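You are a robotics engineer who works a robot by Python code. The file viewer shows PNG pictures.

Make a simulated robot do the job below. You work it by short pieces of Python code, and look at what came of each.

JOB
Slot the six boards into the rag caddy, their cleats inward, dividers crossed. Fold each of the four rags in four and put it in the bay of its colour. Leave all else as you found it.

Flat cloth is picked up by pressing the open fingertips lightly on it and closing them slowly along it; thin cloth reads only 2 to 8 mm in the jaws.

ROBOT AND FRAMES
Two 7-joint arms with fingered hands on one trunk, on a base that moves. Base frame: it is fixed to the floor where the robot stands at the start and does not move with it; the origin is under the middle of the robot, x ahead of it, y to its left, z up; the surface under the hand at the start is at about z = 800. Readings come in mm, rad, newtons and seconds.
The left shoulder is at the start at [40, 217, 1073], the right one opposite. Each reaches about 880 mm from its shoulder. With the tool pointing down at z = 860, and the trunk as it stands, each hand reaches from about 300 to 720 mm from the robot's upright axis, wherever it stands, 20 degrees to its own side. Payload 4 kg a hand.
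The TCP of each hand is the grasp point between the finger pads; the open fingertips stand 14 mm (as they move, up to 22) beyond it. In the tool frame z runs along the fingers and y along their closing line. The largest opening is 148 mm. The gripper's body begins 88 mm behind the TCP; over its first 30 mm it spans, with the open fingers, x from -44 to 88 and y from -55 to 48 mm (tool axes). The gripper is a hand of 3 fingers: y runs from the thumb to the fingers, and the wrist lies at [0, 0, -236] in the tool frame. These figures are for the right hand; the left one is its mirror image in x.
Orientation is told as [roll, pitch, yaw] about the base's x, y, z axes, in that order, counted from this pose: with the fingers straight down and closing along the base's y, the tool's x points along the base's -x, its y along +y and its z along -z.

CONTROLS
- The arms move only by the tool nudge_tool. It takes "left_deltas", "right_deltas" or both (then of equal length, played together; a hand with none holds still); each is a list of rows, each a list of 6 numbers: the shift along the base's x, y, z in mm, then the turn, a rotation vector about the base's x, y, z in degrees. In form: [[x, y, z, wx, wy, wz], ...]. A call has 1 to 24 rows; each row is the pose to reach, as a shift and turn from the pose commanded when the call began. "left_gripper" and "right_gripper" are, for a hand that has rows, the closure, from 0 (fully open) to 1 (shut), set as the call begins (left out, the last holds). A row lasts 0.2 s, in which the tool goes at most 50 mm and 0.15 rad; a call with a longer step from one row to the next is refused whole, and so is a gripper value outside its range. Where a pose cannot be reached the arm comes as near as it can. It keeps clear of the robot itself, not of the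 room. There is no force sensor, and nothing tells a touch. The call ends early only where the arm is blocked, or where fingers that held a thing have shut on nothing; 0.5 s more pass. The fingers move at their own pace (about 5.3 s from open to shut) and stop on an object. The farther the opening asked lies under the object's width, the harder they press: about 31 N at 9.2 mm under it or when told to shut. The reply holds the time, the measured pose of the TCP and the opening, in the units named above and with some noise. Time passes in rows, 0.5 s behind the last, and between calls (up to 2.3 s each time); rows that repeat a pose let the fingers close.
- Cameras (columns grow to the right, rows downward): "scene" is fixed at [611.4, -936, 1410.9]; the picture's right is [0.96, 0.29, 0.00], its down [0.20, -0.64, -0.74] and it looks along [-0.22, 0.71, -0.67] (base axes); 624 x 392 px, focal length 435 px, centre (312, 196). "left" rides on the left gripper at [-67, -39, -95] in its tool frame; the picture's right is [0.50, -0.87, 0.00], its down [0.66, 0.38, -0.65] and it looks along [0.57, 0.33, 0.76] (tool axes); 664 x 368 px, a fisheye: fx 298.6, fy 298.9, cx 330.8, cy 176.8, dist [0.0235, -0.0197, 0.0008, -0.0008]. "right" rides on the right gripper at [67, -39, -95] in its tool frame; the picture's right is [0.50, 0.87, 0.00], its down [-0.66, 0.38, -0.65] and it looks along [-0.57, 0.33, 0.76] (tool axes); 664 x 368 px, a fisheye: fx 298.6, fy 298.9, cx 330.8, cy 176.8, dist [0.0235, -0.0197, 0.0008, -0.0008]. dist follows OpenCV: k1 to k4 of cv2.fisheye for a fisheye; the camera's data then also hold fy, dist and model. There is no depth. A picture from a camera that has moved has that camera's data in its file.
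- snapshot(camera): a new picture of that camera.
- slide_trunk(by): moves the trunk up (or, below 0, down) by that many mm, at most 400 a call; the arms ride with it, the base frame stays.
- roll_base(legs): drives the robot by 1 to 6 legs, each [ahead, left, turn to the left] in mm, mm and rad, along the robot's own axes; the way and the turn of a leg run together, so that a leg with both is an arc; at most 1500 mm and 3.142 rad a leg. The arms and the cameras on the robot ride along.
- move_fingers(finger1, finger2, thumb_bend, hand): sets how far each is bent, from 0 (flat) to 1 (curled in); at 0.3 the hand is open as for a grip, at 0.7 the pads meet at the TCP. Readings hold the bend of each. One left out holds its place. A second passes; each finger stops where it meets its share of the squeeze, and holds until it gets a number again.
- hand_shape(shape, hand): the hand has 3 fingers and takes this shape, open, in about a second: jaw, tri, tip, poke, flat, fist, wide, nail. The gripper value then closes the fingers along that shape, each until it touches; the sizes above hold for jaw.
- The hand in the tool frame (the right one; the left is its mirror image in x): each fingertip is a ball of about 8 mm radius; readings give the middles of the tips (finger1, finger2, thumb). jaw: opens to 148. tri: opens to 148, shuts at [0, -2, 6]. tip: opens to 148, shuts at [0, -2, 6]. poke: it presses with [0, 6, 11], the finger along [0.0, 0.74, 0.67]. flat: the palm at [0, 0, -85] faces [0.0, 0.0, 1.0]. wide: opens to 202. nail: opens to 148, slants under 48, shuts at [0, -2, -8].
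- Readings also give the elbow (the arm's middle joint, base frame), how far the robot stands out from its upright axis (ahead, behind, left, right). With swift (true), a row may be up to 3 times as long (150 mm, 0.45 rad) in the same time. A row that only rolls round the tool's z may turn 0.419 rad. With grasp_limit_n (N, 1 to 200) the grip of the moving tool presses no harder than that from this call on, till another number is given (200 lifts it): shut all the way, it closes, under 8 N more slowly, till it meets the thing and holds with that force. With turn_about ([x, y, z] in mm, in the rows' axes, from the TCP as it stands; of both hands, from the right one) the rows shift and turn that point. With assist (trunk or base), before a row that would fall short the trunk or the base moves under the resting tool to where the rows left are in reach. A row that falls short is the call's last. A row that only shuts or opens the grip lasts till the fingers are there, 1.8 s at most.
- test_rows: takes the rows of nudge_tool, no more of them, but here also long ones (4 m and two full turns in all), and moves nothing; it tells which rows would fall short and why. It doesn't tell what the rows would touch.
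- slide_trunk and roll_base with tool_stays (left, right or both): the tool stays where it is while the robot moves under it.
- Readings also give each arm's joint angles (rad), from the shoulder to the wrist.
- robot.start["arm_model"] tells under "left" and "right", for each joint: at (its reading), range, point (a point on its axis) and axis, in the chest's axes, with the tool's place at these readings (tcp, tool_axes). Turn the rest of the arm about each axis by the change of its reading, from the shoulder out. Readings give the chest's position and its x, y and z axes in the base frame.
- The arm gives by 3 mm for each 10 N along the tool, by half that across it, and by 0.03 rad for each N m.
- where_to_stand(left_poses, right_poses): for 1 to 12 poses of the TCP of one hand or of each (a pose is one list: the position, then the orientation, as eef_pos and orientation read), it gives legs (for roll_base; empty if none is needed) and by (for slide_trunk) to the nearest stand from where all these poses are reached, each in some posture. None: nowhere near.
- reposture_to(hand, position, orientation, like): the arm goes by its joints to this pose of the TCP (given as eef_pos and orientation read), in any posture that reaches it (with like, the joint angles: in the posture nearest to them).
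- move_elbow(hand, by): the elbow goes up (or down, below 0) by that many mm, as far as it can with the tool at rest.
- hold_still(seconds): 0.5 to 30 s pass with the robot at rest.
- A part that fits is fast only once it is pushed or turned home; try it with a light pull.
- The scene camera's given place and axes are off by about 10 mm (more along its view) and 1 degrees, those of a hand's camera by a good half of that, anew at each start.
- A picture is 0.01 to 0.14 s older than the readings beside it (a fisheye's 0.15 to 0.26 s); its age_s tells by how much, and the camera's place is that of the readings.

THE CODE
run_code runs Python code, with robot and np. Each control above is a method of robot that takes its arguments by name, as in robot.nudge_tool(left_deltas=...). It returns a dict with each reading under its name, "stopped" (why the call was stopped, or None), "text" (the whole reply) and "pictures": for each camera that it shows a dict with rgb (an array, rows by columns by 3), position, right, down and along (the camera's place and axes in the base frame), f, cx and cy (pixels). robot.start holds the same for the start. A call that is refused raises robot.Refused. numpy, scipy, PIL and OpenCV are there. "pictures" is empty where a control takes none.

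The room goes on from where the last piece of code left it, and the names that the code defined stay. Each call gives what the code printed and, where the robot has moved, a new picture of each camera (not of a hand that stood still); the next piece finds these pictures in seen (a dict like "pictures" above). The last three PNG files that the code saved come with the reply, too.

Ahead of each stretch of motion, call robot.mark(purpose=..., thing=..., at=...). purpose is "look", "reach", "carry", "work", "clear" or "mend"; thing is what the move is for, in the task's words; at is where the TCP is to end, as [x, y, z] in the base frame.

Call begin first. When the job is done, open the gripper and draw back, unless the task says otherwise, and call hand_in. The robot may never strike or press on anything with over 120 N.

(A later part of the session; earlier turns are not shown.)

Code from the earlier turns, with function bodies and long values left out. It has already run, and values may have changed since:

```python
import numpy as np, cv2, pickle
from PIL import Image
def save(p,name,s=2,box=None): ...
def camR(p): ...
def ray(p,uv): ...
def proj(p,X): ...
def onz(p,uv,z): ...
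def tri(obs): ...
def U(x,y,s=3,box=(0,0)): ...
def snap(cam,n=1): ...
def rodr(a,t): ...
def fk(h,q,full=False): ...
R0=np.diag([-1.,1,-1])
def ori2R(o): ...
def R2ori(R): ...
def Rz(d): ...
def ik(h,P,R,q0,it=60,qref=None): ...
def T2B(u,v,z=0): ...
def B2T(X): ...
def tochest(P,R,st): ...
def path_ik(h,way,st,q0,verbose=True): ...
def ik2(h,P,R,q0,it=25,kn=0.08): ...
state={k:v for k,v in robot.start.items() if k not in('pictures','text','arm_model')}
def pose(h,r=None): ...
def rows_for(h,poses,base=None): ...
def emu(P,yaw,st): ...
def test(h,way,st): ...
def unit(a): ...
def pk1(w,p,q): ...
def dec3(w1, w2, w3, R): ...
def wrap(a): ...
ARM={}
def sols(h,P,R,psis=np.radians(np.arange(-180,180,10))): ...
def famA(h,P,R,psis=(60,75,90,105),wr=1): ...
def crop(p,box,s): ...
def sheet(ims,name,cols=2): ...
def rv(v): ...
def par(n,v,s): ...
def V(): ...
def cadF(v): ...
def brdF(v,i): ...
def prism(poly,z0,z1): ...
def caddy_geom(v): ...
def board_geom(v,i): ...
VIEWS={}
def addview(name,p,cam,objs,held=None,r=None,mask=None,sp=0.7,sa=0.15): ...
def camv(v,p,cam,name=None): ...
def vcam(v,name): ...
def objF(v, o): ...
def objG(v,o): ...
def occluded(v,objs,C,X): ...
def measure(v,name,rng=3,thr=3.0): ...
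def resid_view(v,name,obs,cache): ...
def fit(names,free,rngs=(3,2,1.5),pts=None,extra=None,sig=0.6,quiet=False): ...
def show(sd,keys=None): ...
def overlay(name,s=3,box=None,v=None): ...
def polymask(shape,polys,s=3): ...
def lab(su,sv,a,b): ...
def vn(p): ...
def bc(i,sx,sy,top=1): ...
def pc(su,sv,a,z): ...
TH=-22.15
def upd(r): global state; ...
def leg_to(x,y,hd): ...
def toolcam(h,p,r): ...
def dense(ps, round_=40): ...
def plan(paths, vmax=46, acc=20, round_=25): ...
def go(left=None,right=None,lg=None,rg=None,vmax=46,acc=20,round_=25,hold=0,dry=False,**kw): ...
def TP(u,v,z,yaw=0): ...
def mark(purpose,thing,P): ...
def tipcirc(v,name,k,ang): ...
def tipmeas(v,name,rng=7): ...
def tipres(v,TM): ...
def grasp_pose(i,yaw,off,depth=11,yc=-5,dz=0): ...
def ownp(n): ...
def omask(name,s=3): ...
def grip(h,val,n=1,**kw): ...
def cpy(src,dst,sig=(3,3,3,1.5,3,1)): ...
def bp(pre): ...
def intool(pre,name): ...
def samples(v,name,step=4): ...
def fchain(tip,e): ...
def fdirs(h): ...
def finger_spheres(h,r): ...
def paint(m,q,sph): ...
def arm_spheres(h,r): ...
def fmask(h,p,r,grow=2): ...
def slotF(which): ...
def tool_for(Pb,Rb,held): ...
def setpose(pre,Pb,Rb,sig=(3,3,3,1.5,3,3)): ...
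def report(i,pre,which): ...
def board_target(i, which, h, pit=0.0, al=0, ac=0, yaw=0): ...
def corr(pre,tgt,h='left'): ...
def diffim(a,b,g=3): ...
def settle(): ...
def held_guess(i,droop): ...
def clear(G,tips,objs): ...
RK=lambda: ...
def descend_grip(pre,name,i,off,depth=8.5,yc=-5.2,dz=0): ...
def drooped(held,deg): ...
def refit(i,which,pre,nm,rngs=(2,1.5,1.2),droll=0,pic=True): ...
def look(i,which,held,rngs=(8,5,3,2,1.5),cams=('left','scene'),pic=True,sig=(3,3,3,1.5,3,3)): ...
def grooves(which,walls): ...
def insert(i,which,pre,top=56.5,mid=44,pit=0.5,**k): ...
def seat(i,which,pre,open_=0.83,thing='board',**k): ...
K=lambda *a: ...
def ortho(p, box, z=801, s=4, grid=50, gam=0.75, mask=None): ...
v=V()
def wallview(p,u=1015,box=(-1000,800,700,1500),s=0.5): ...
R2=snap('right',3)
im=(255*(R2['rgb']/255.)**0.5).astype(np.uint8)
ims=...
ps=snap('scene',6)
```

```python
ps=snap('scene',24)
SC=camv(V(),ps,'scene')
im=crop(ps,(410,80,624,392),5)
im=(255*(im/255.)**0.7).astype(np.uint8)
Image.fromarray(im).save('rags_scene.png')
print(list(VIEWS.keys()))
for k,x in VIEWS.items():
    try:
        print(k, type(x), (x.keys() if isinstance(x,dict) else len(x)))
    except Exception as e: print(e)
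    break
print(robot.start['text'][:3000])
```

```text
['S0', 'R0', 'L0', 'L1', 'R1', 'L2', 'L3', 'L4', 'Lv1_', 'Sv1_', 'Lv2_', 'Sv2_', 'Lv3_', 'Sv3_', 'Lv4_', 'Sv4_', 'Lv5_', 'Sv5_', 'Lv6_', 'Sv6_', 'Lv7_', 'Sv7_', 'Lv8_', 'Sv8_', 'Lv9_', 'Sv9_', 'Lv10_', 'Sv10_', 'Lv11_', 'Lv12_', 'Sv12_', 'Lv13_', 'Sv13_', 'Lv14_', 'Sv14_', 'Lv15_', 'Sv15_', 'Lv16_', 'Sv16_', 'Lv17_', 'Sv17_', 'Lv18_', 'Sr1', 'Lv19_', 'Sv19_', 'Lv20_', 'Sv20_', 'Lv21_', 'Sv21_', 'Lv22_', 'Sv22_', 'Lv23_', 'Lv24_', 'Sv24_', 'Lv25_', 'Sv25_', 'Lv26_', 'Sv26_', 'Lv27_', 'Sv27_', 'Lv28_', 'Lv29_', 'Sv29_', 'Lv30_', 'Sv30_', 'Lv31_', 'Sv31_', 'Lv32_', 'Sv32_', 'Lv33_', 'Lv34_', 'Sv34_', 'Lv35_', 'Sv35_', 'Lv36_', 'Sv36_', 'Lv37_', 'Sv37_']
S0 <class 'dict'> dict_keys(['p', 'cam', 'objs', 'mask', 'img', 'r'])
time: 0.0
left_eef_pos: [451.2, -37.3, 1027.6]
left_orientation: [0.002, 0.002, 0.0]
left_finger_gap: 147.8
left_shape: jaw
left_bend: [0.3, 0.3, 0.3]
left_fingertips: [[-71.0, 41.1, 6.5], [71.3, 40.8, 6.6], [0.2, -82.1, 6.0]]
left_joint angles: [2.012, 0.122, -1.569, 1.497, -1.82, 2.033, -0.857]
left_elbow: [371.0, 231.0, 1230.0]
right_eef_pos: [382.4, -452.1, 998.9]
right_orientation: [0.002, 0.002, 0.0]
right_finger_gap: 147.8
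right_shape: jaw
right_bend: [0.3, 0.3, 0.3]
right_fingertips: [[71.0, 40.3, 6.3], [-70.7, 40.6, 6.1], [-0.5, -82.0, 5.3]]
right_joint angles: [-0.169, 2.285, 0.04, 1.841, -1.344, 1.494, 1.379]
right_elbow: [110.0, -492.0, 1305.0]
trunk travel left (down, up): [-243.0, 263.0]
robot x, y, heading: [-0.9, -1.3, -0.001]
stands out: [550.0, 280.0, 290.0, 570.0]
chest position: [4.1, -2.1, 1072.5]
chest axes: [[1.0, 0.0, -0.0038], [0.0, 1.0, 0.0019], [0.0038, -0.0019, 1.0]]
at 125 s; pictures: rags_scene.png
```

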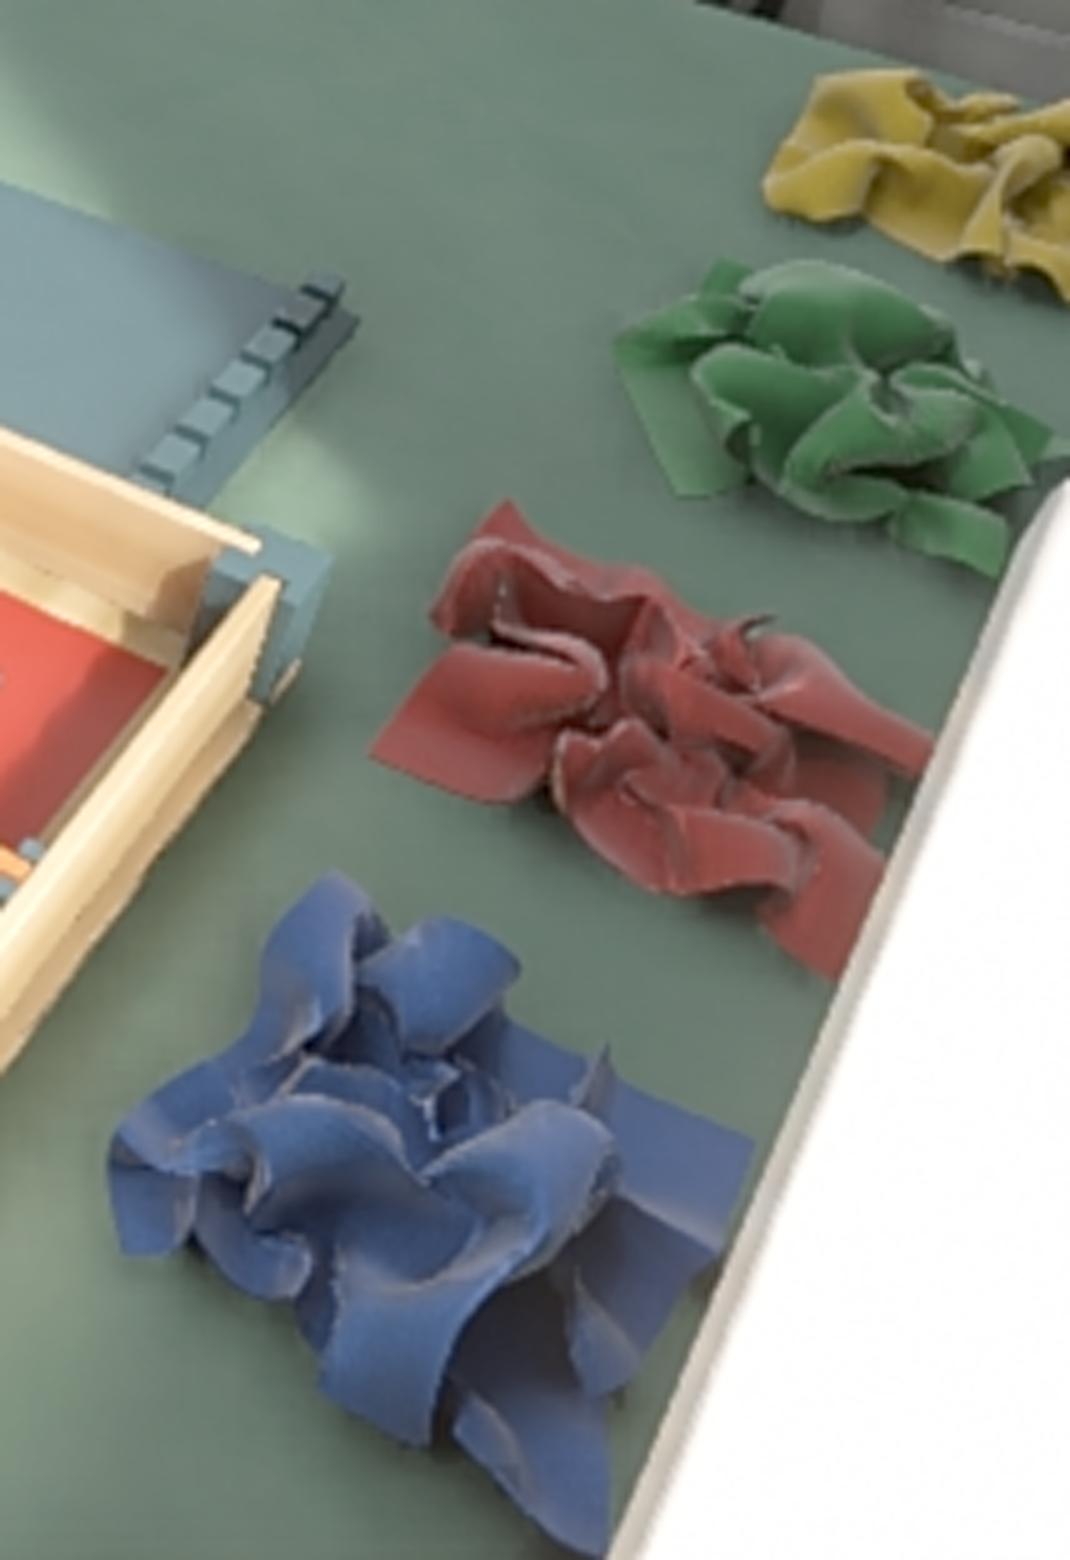

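```python
def TPT(u,v,z,yaw=90,tilt=0,az=None):
    # tool z leans towards table azimuth az (default: the thumb's side)
    if az is None: az=yaw-90
    ax=Rz(TH+az)@np.array([0,-1.,0])
    return (T2B(u,v,z),rv(ax*tilt)@Rz(TH+yaw)@R0)
P_,R_=TPT(850,50,814,90,25); print((R_.T@Rz(TH)).round(2))
Image.fromarray(ortho(SC,(740,1020,-280,480),z=803,s=2,gam=0.6)).save('o.png')
def stand(u,v,hd=0,z=1072):
    b=T2B(u,v,0); return (b[0],b[1],TH+hd,z)
st=stand(94,100)
for h,vv,az in (('left',165,-11),('right',40,12)):
    for u in (835,850,865):
        for t in (15,20,25,30):
            P_,R_=TPT(u,vv,814,90+az,t); Pc,Rc=tochest(P_,R_,st)
            b=famA(h,Pc,Rc); w_=Pc-Rc@ARM[h]['off']-ARM[h]['pt'][1]
            print(h,u,t,round(np.linalg.norm(w_)),None if b is None else (b[0],b[1].round(2).tolist(),round(b[2],2)))
pr_=snap('right',4); save(pr_,'r.png',2)
```

```text
[[-0.  -1.  -0. ]
 [-0.9  0.  -0.4]
 [ 0.4  0.  -0.9]]
left 835 15 657 None
left 835 20 637 (90, [1.51, 0.01, -1.58, 0.52, -2.11, 1.4, -0.05], np.float64(0.41))
left 835 25 619 (90, [1.5, 0.12, -1.59, 0.78, -2.19, 1.32, 0.16], np.float64(0.52))
left 835 30 601 (90, [1.48, 0.19, -1.59, 0.94, -2.28, 1.25, 0.32], np.float64(0.59))
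left 850 15 671 None
left 850 20 652 None
left 850 25 633 (90, [1.5, 0.04, -1.59, 0.59, -2.12, 1.29, 0.04], np.float64(0.44))
left 850 30 616 (90, [1.48, 0.13, -1.59, 0.81, -2.22, 1.22, 0.23], np.float64(0.53))
left 865 15 686 None
left 865 20 667 None
left 865 25 648 None
left 865 30 631 (90, [1.48, 0.06, -1.59, 0.63, -2.15, 1.18, 0.12], np.float64(0.46))
right 835 15 657 None
right 835 20 637 (90, [1.51, 0.0, -1.58, 0.52, -2.1, 1.4, -0.07], np.float64(0.41))
right 835 25 619 (90, [1.5, 0.12, -1.59, 0.77, -2.18, 1.31, 0.14], np.float64(0.52))
right 835 30 602 (90, [1.48, 0.19, -1.59, 0.94, -2.26, 1.24, 0.3], np.float64(0.59))
right 850 15 671 None
right 850 20 652 None
right 850 25 634 (90, [1.5, 0.04, -1.58, 0.58, -2.11, 1.29, 0.02], np.float64(0.44))
right 850 30 616 (90, [1.48, 0.13, -1.59, 0.8, -2.21, 1.21, 0.21], np.float64(0.53))
right 865 15 686 None
right 865 20 667 None
right 865 25 648 None
right 865 30 631 (90, [1.48, 0.06, -1.59, 0.63, -2.13, 1.18, 0.1], np.float64(0.46))
at 125 s; pictures: o.png, r.png
```

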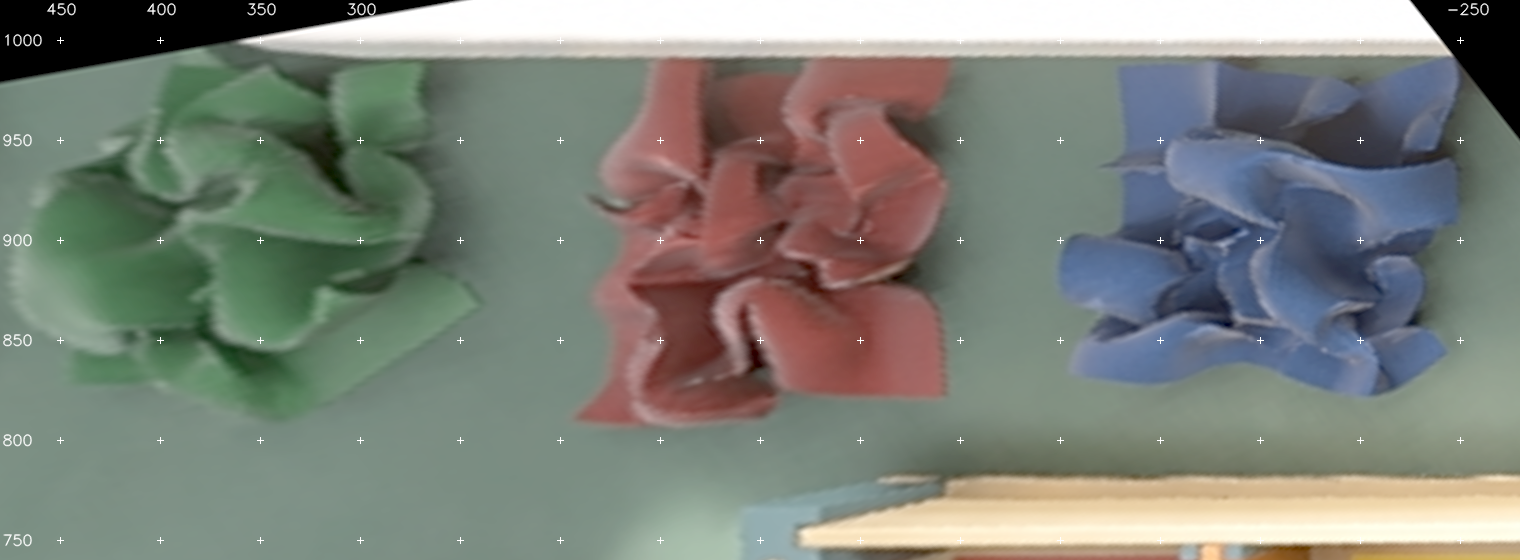

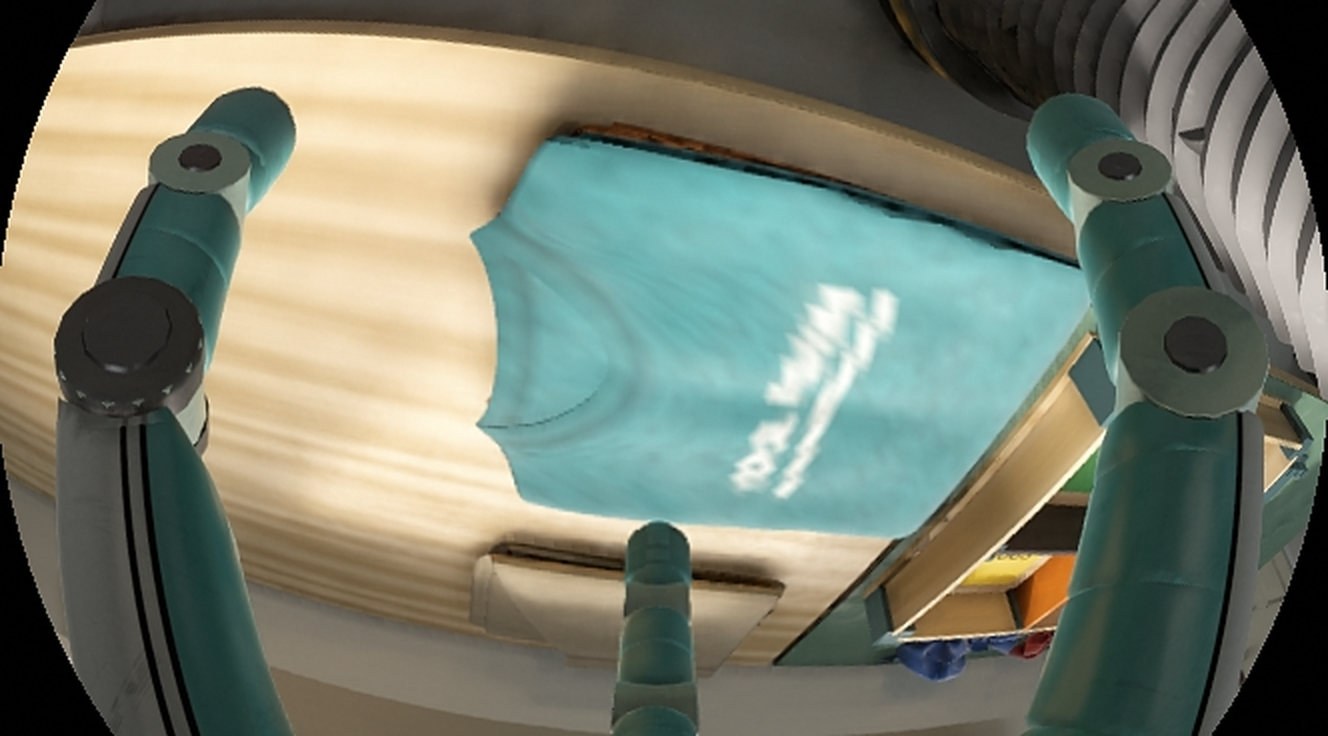

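```python
def cur_stand():
    c=np.array(state['chest position']); x=np.array(state['chest axes'][0]); hd=np.degrees(np.arctan2(x[1],x[0]))
    b=c-Rz(hd)@np.array([4.5,0,0]); return (b[0],b[1],hd,c[2])
def reframe(PR_,st_from,st_to):
    # pose that rides from st_to to PR_ at st_from
    P,R=PR_; a=np.array([st_from[0],st_from[1],0]); b=np.array([st_to[0],st_to[1],0]); Q=Rz(st_to[2]-st_from[2])
    return (b+Q@(P-a),Q@R)
def roll_to(u,v,hd=0,**kw):
    b=T2B(u,v,0); x0,y0,h0,_=cur_stand(); th=wrap(np.radians(TH+hd-h0)); d=(np.array([b[0]-x0,b[1]-y0,0])@Rz(h0))[:2]
    if abs(th)>1e-3:
        M=np.array([[np.sin(th),-(1-np.cos(th))],[1-np.cos(th),np.sin(th)]])/th; d=np.linalg.solve(M,d)
    r=upd(robot.roll_base(legs=[[float(d[0]),float(d[1]),float(th)]],**kw)); s=cur_stand()
    print('base T',B2T([s[0],s[1],0])[:2],'hd',round(s[2]-TH,1),'chest z',s[3]); return r
st=stand(92,100)
tgt=TPT(770,185,985,80,22)
pl_=reframe(tgt,st,cur_stand()); print(B2T(pl_[0]))
P0,R0_=pose('left')
way=[(P0+[0,0,65],R0_),pl_]
t=go(left=way,dry=True)
if 'every row' in t:
    mark('clear','orange divider',pl_[0])
    go(left=way,lg=0.7)
    mark('reach','red rag',tgt[0])
    roll_to(92,100)
    print(B2T(state['left_eef_pos']),B2T(state['right_eef_pos']))
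```

```text
[ 760.4 -293.4  985. ]
11 rows; every row is in reach
left fingertips at the last pose, as now bent (base frame): [[605.0, -536.0, 973.0], [569.0, -565.0, 973.0], [614.0, -583.0, 990.0]]
left rows 11 T [ 759.7 -293.   983.2] err [-0.5  0.6 -1.8] [0.32, 0.42, -0.13] gap 44.4 q [1.66, 0.27, -1.25, 1.15, -2.52, 1.98, 0.01]
base T [ 94.5 101.4] hd -0.4 chest z 1071.9
[771.8 181.6 983.1] [ 473.3 -352.2  996.7]
at 129 s; pictures: scene, right, left
```

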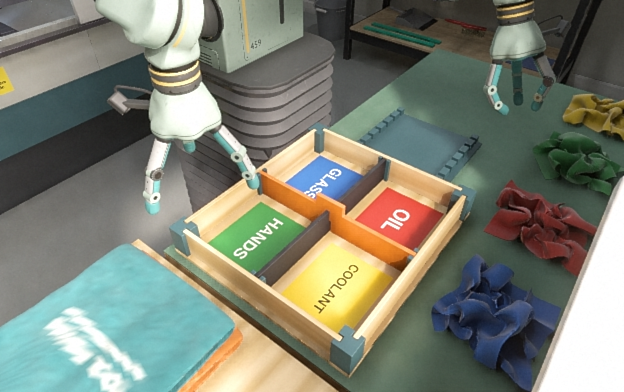

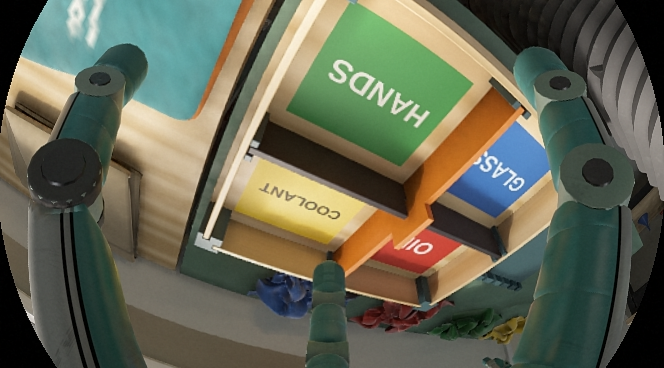

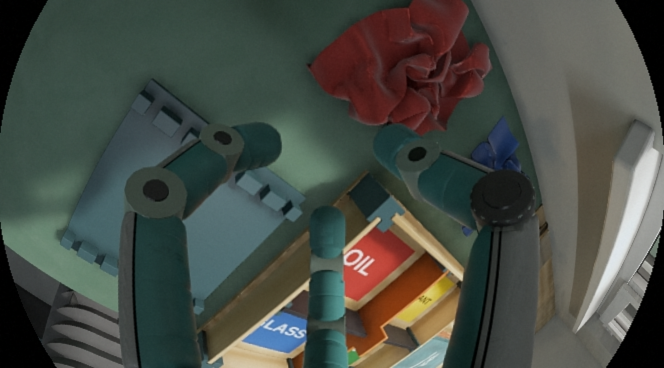

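```python
st=cur_stand()
tg=TPT(760,-10,1010,100,22); Pc,Rc=tochest(*tg,st); b=famA('right',Pc,Rc,psis=(90,)); print(b)
q0=np.array(state['right_joint angles']); q1=b[1]
for s_ in np.linspace(0,1,11):
    o=fk('right',q0+(q1-q0)*s_); Pq,Rq=o[0],o[1]
    c=np.array(state['chest position']); Ax=np.array(state['chest axes']).T
    Pw=c+Ax@Pq; Rw=Ax@Rq
    tips=np.array(state['right_fingertips'])@Rw.T+Pw
    print(round(s_,1),B2T(Pw).round(),'min tip z',tips[:,2].min().round(),'zdir',(Rw[:,2]@Rz(TH)).round(2))
```

```text
(90, array([ 1.8,  0.3, -1.5,  1.2, -2.2,  1.8,  0.1]), np.float64(0.6690052286106614))
0.0 [ 469. -350. 1000.] min tip z 994.0 zdir [-0.  0. -1.]
0.1 [ 458. -403.  984.] min tip z 970.0 zdir [ 0.1  0.1 -1. ]
0.2 [ 456. -431.  946.] min tip z 924.0 zdir [ 0.2  0.2 -1. ]
0.3 [ 473. -430.  900.] min tip z 871.0 zdir [ 0.2  0.3 -0.9]
0.4 [ 509. -400.  857.] min tip z 824.0 zdir [ 0.2  0.4 -0.9]
0.5 [ 559. -348.  831.] min tip z 799.0 zdir [ 0.2  0.5 -0.8]
0.6 [ 614. -280.  828.] min tip z 800.0 zdir [ 0.2  0.5 -0.8]
0.7 [ 665. -206.  846.] min tip z 813.0 zdir [ 0.2  0.5 -0.9]
0.8 [ 707. -132.  884.] min tip z 847.0 zdir [ 0.2  0.4 -0.9]
0.9 [739. -66. 938.] min tip z 904.0 zdir [ 0.2  0.2 -0.9]
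1.0 [ 759.  -10. 1006.] min tip z 985.0 zdir [ 0.4  0.1 -0.9]
at 129 s; pictures: none, as the robot has not moved
```

```python
st=cur_stand()
tg=TPT(660,-90,1040,95,15); Pc,Rc=tochest(*tg,st); b=famA('right',Pc,Rc,psis=(80,)); print(b)
mark('reach','red rag',tg[0])
try:
    r=upd(robot.reposture_to(hand='right',position=[float(x) for x in tg[0]],orientation=[float(x) for x in R2ori(tg[1])],like=[float(x) for x in b[1]]))
    print(r['text'])
except robot.Refused as e: print('refused',e)
```

```text
(80, array([ 2.1,  0.6, -1.8,  1.6, -1.9,  1.8,  0.3]), np.float64(0.8063535838154288))
time: 135.5
left_eef_pos: [784.4, -119.7, 982.9]
left_orientation: [-0.382, 0.003, 0.998]
left_finger_gap: 44.6
left_shape: jaw
left_bend: [0.58, 0.58, 0.58]
left_fingertips: [[-26.1, 15.4, 5.3], [26.5, 14.9, 6.4], [0.6, -31.0, 5.2]]
left_joint angles: [1.658, 0.271, -1.253, 1.164, -2.527, 1.976, 0.021]
left_elbow: [604.0, 175.0, 1113.0]
right_eef_pos: [577.5, -332.2, 1039.7]
right_orientation: [-0.26, -0.005, 1.269]
right_finger_gap: 147.8
right_shape: jaw
right_bend: [0.3, 0.3, 0.3]
right_fingertips: [[71.0, 40.3, 6.3], [-70.7, 40.6, 6.1], [-0.5, -82.0, 5.3]]
right_joint angles: [2.082, 0.614, -1.74, 1.566, -1.936, 1.847, 0.258]
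right_elbow: [266.0, -431.0, 1222.0]
trunk travel left (down, up): [-242.0, 263.0]
robot x, y, heading: [128.4, 64.0, -0.394]
stands out: [730.0, 280.0, 360.0, 480.0]
chest position: [132.1, 59.9, 1071.3]
chest axes: [[0.9233, -0.384, -0.0052], [0.384, 0.9233, 0.0006], [0.0046, -0.0025, 1.0]]
at 135 s; pictures: scene, right, left
```

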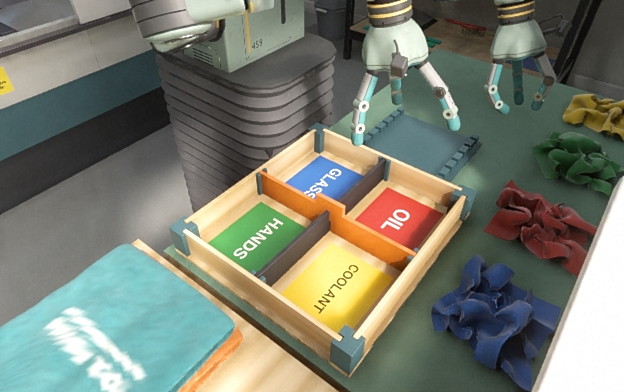

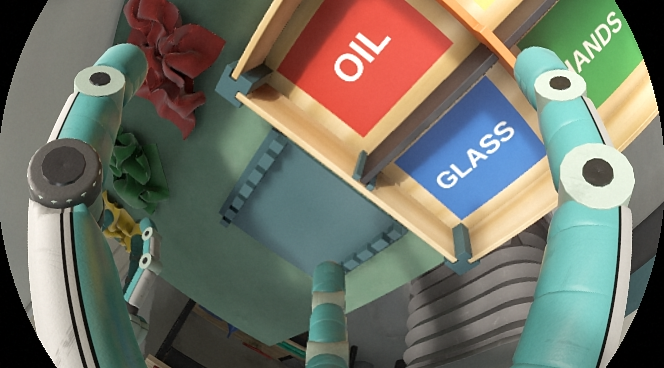

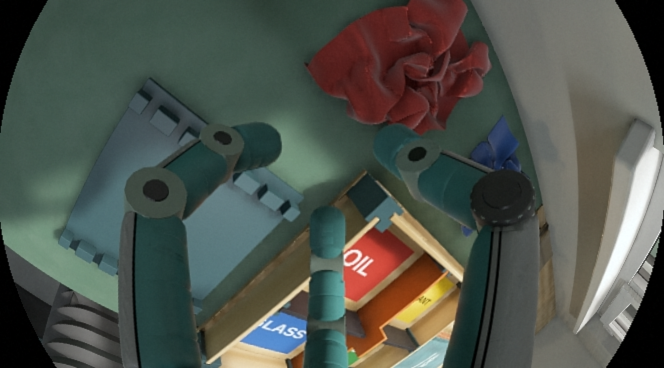

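```python
RV={}
def shot(name,cams=('left','right','scene'),n=6):
    for c in cams:
        p=snap(c,n); RV[name+c[0]]=camv(V(),p,c); RV[name+c[0]]['cam']=c
def gm(im,g=0.7): return (255*(im/255.)**g).astype(np.uint8)
shot('a0')
Lp=TPT(815,180,895,82,22); Rp=TPT(825,25,905,100,24)
t=go(left=[Lp],right=[Rp],dry=True)
if 'every row' in t:
    mark('reach','red rag',Lp[0])
    go(left=[Lp],right=[Rp],lg=0.64,rg=0.64)
    settle(); print(state['left_finger_gap'],state['right_finger_gap'])
    shot('a1')
    sheet([gm(crop(RV['a1l'],(0,0,664,368),2)),gm(crop(RV['a1r'],(0,0,664,368),2))],'a.png',1)
    bx=(770,1015,-20,230)
    sheet([ortho(RV[k],bx,z=803,s=3,gam=.6) for k in ('a0l','a1l','a1r','a0s')],'b.png',2)
```

```text
7 rows; every row is in reach
left fingertips at the last pose, as now bent (base frame): [[825.0, -112.0, 884.0], [799.0, -157.0, 884.0], [848.0, -156.0, 901.0]]
right fingertips at the last pose, as now bent (base frame): [[724.0, -350.0, 883.0], [754.0, -211.0, 883.0], [849.0, -304.0, 933.0]]
left rows 7 T [814.4 180.3 894.7] err [-0.4  0.5 -0.3] [-0.04, 0.16, -0.03] gap 52.3 q [1.55, 0.19, -1.34, 0.95, -2.46, 1.71, 0.09]
right rows 7 T [824.9  25.4 905.1] err [0.1 0.4 0.1] [-0.51, 0.1, -0.16] gap 52.6 q [1.71, 0.18, -1.71, 0.91, -2.04, 1.44, 0.17]
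52.3 52.6
at 139 s; pictures: scene, right, left, a.png, b.png
```

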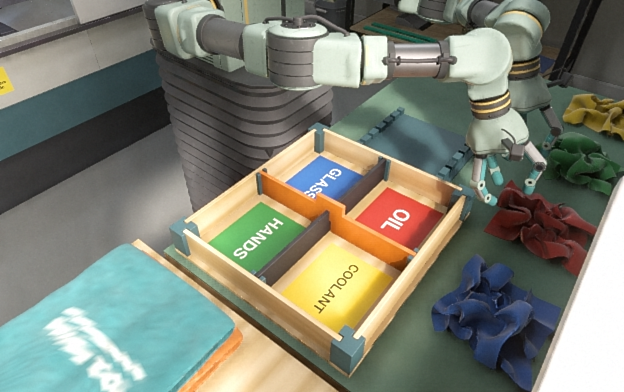

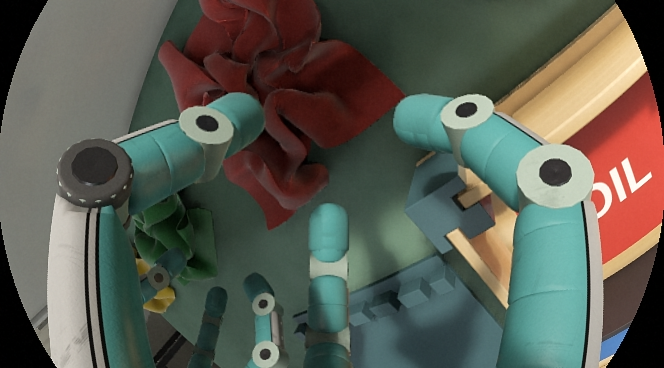

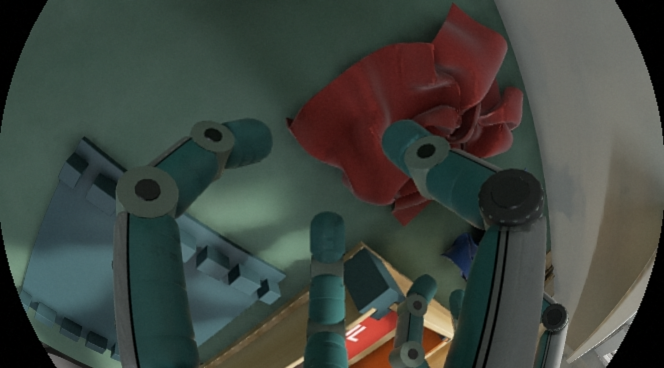

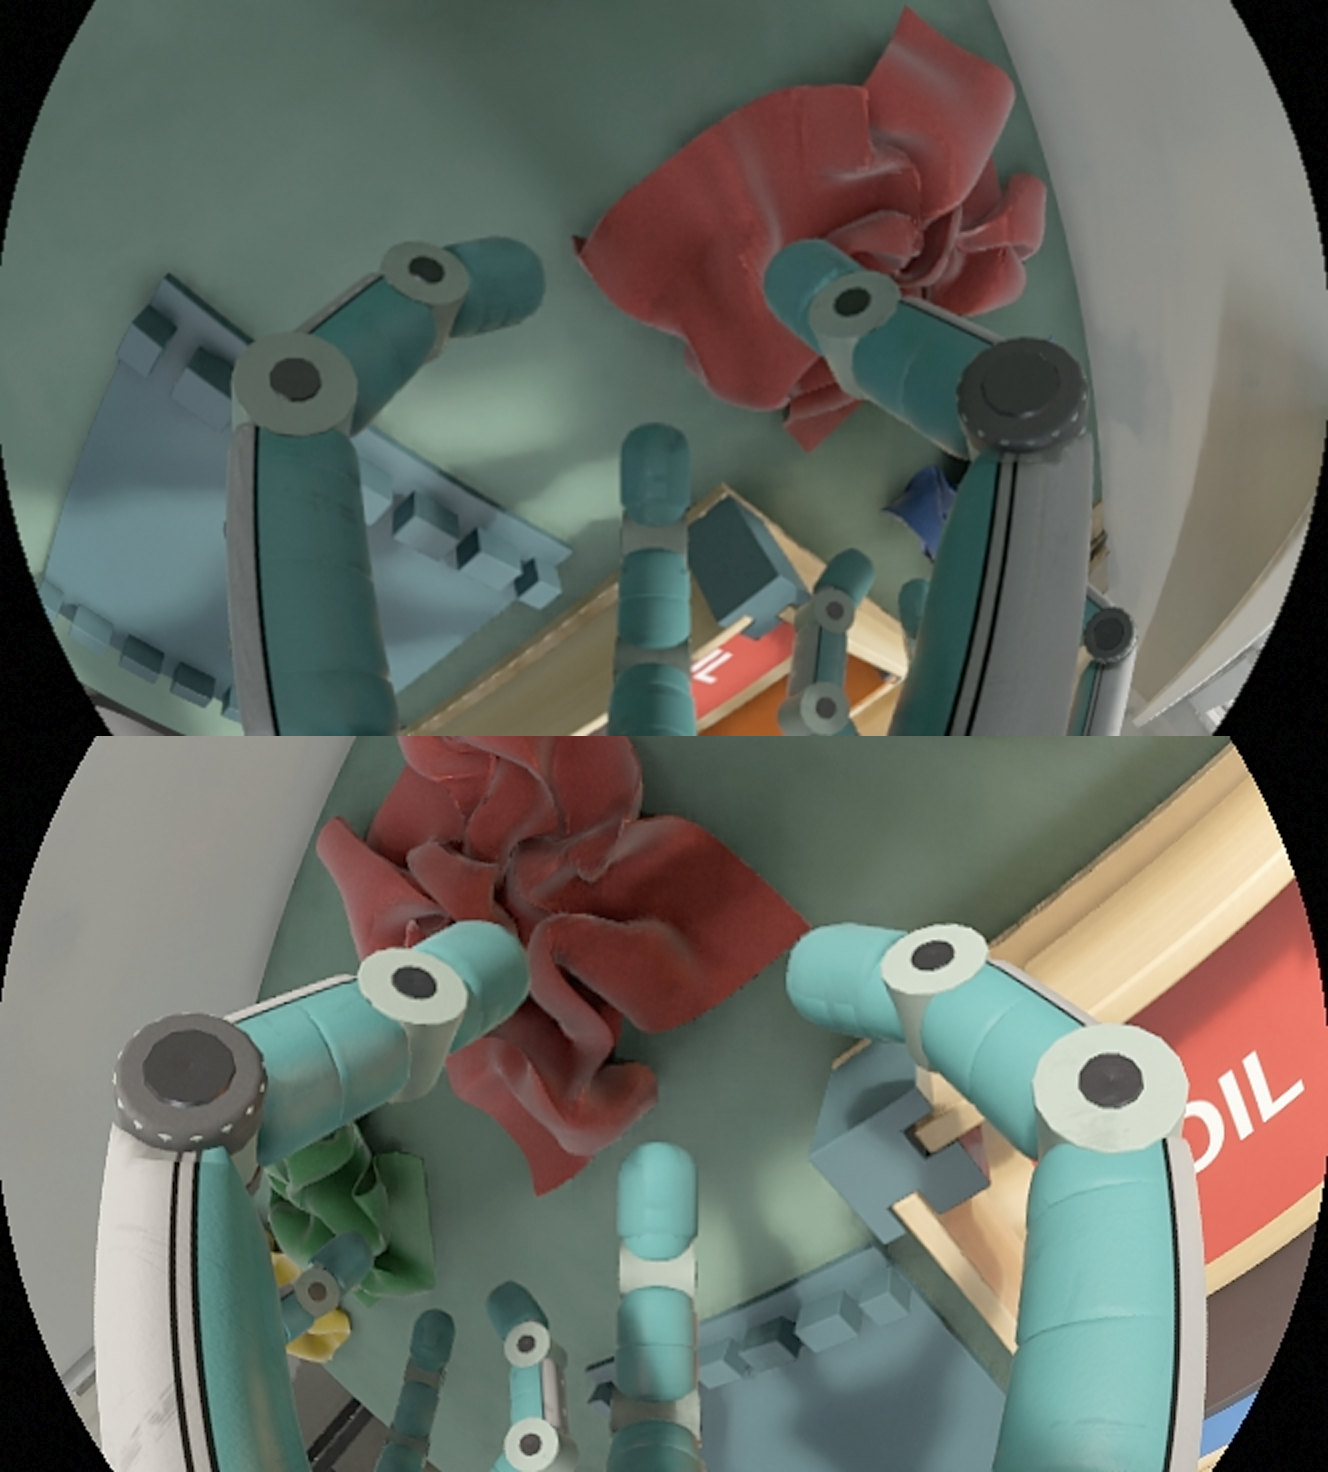

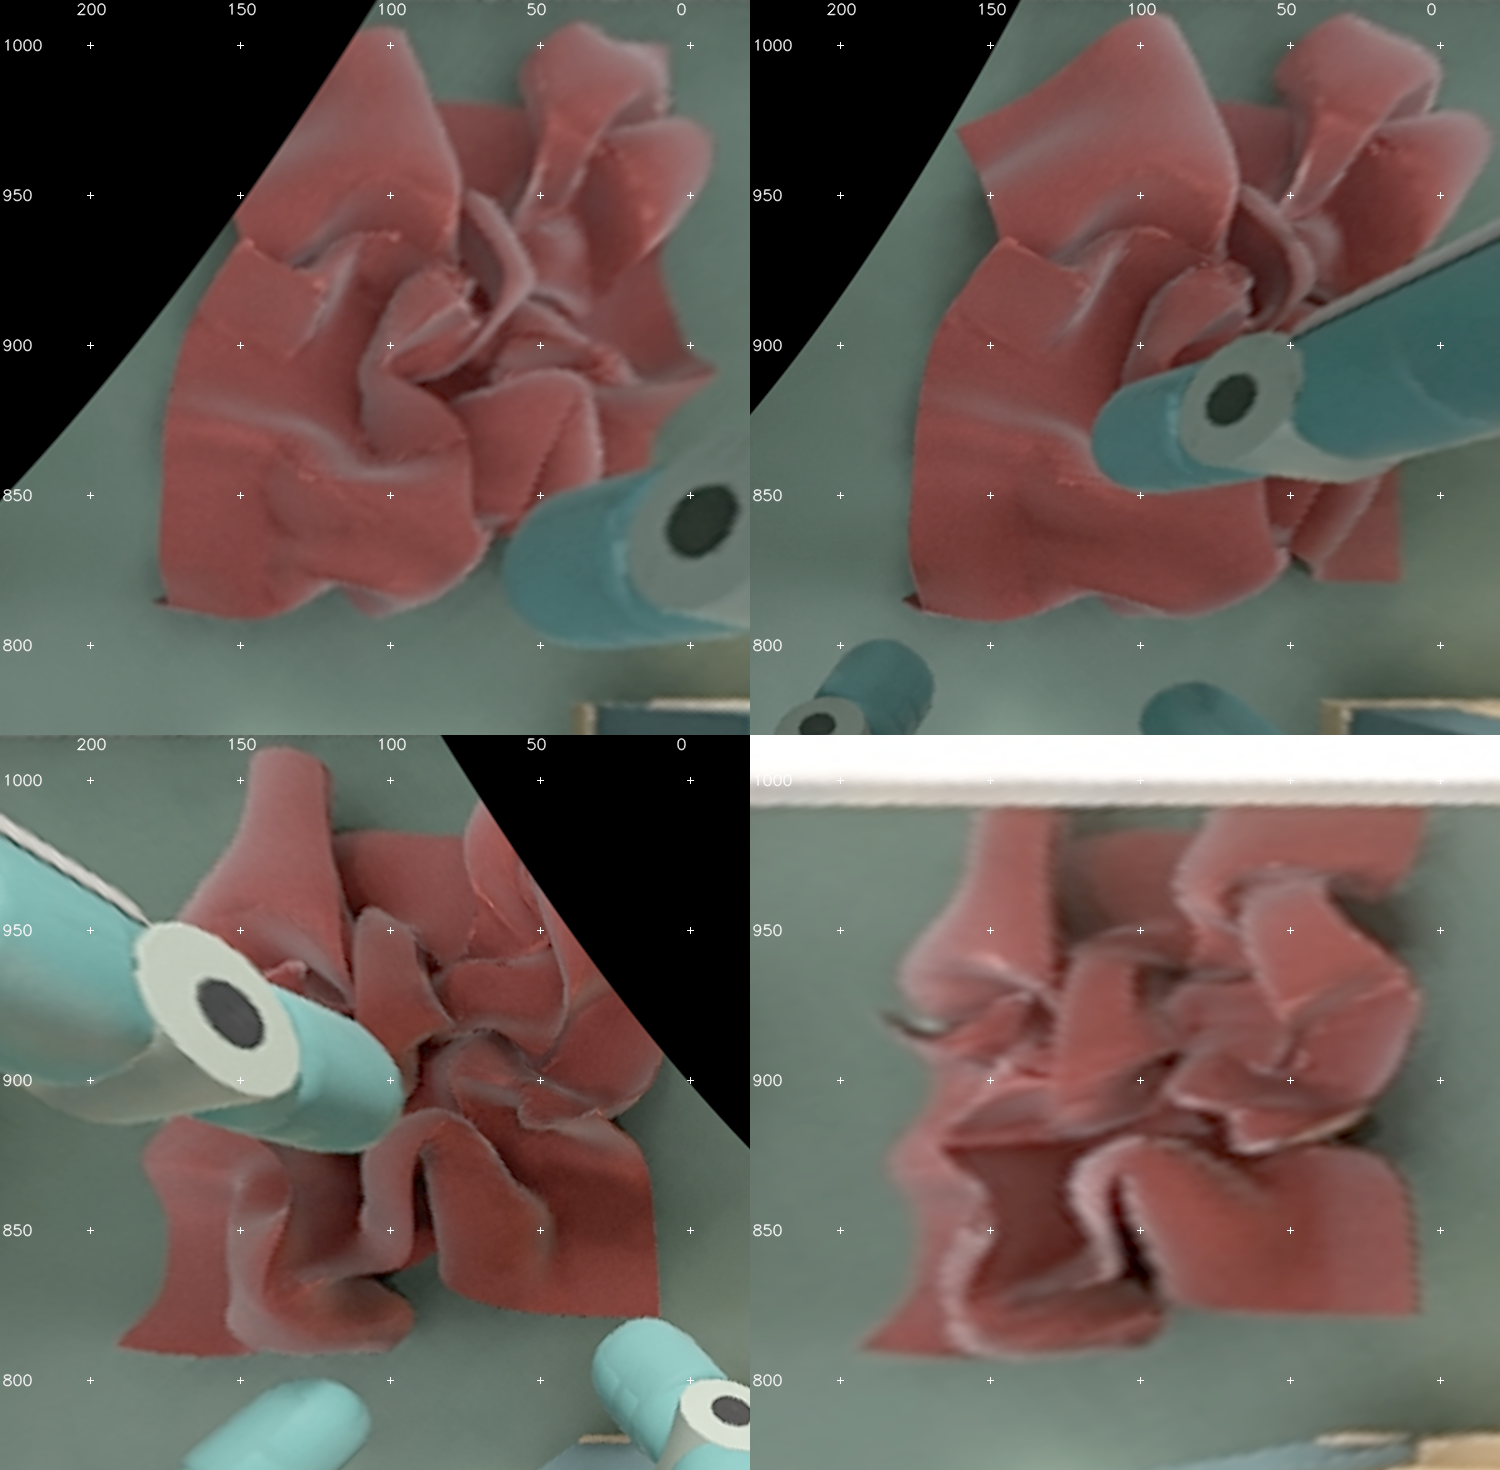

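```python
def opx(x,y,box,s,z,p):
    # ortho pixel -> image pixel
    u=box[1]-y/s; vv=box[3]-x/s; return proj(p,T2B(u,vv,z)[None])[0]
ims=[]
for bx in ((805,875,-5,85),(795,865,110,200)):
    for k in ('a1l','a1r','a0s'):
        ims.append(ortho(RV[k],bx,z=802,s=6,grid=20,gam=.6))
sheet(ims,'b.png',3)
print({k:round(x,2) for k,x in V().items() if 'tab' in k or 'floor' in k or k.startswith('cad')})
for k in ('a1l','a1r','a0l'): print(k,B2T(RV[k]['position']))
```

```text
{}
a1l [830.9 250.2 996.1]
a1r [832.3 -33.  993. ]
a0l [ 791.2  254.8 1083.7]
at 139 s; pictures: b.png
```

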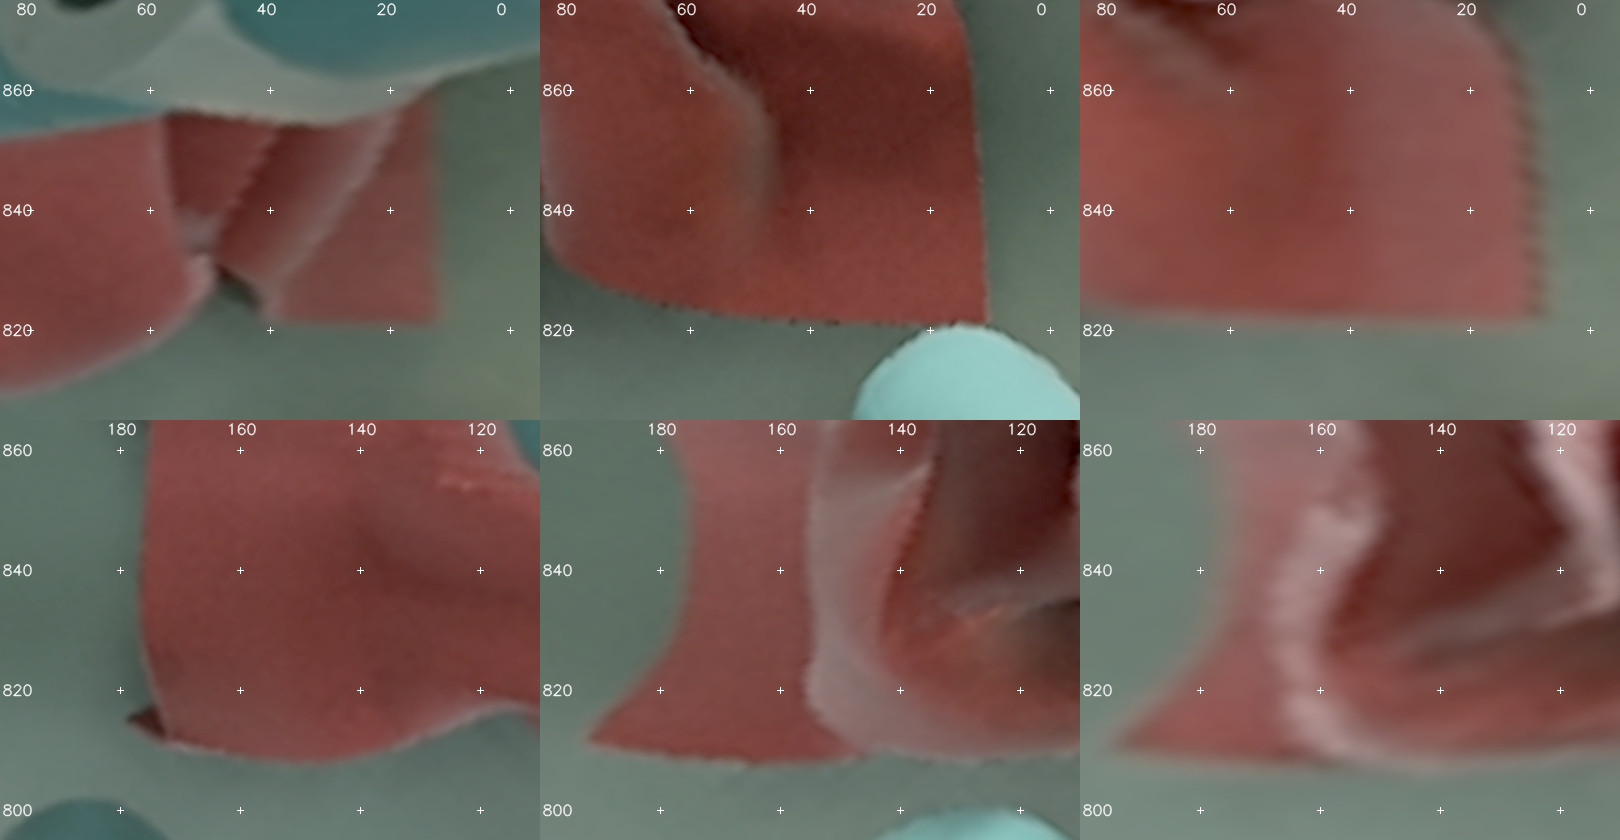

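```python
def g_of_r(r): return 1-2*(r-8)/148
def pinch2(u,v,zc,az,tilt,r):
    # the two fingers' ball centres lie level, their middle at (u,v,zc)
    M,R=TPT(u,v,zc,90+az,tilt); return (M-R@np.array([0,r/2,6.]),R)
def fake(h,PRp,r):
    s=dict(state); s[h+'_eef_pos']=list(PRp[0]); s[h+'_orientation']=list(R2ori(PRp[1])); sg=1 if h=='right' else -1
    s[h+'_fingertips']=[[sg*r*.866,r/2,6],[-sg*r*.866,r/2,6],[0,-r,6]]; return s
def spheres(h,PRp,r):
    s=arm_spheres(h,fake(h,PRp,r))[:-10]; return np.array([x for x,_ in s]),np.array([x for _,x in s])
def handgap(PL,rl,PRr,rr):
    a,ra=spheres('left',PL,rl); b,rb=spheres('right',PRr,rr)
    return (np.linalg.norm(a[:,None]-b[None],axis=2)-ra[:,None]-rb[None]).min()
def boxdist(Xt,rad,lo,hi):
    d=np.maximum(np.maximum(np.array(lo)-Xt,Xt-np.array(hi)),0); return (np.linalg.norm(d,axis=1)-rad).min()
def caddygap(h,PRp,r):
    a,ra=spheres(h,PRp,r); return boxdist(a@Rz(TH),ra,(398,-386,790),(781,38,862))
def reach(h,PRp,st=None):
    Pc,Rc=tochest(*PRp,st or cur_stand()); return np.linalg.norm(Pc-Rc@ARM[h]['off']-ARM[h]['pt'][1])
def tipsT(h):
    P,R=pose(h); return B2T(np.array(state[h+'_fingertips'])@R.T+P)
for az in (10,14,18):
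  for tl in (22,25,27):
    a=pinch2(826,148,809,-az,tl-3,28); b=pinch2(836,37,809,az,tl,28)
    print(az,tl,'hands',round(handgap(a,28,b,28),1),'caddy',round(caddygap('right',b,28),1),round(caddygap('right',pinch2(836,37,809,az,tl,10),10),1),'reach',round(reach('left',a)),round(reach('right',b)))
print(handgap(pose('left'),34,pose('right'),34))
```

```text
10 22 hands 9.4 caddy 20.0 12.9 reach 645 639
10 25 hands 10.2 caddy 16.5 9.4 reach 633 628
10 27 hands 10.7 caddy 14.1 6.8 reach 626 620
14 22 hands 14.6 caddy 20.6 15.0 reach 645 639
14 25 hands 15.6 caddy 17.0 11.6 reach 633 628
14 27 hands 16.3 caddy 14.7 9.4 reach 625 620
18 22 hands 20.1 caddy 19.4 11.9 reach 645 640
18 25 hands 21.4 caddy 16.9 9.8 reach 633 628
18 27 hands 22.3 caddy 14.9 8.6 reach 626 621
52.03900798289638
at 139 s; pictures: none, as the robot has not moved
```

```python
PL=dict(u=826,v=148,az=-12,tl=23); PRt=dict(u=836,v=37,az=12,tl=25)
def pz(d,z,r): return pinch2(d['u'],d['v'],z,d['az'],d['tl'],r)
Lw=[pz(PL,845,28),pz(PL,811,28)]; Rw=[pz(PRt,845,28),pz(PRt,811,28)]
t=go(left=Lw,right=Rw,dry=True)
if 'every row' in t:
    mark('reach','red rag',Lw[-1][0])
    go(left=Lw,right=Rw,lg=g_of_r(28),rg=g_of_r(28),vmax=24,acc=8,round_=15)
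    print(tipsT('left'),tipsT('right'))
    shot('a2')
    sheet([gm(crop(RV['a2l'],(130,0,530,300),3)),gm(crop(RV['a2r'],(130,0,530,300),3))],'a.png',1)
```

```text
4 rows; every row is in reach
left fingertips at the last pose, as now bent (base frame): [[835.0, -148.0, 810.0], [802.0, -198.0, 810.0], [857.0, -199.0, 830.0]]
right fingertips at the last pose, as now bent (base frame): [[780.0, -310.0, 810.0], [790.0, -251.0, 810.0], [832.0, -289.0, 832.0]]
left rows 6 T [836.2 145.4 822. ] err [-0.3 -0.3  0. ] [-0.02, -0.23, 0.07] gap 38.9 q [1.44, 0.05, -1.32, 0.71, -2.45, 1.5, 0.02]
right rows 6 T [846.1  38.  822.7] err [-0.2 -1.1  0.3] [0.41, 0.0, 0.14] gap 40.8 q [1.55, 0.09, -1.68, 0.71, -2.03, 1.27, 0.1]
[[830.9 171.1 811.1]
 [822.  124.3 811.1]
 [863.  139.1 827.7]] [[840.8  12.9 810.6]
 [831.1  59.5 811.5]
 [874.1  43.6 828.7]]
at 141 s; pictures: scene, right, left, a.png
```

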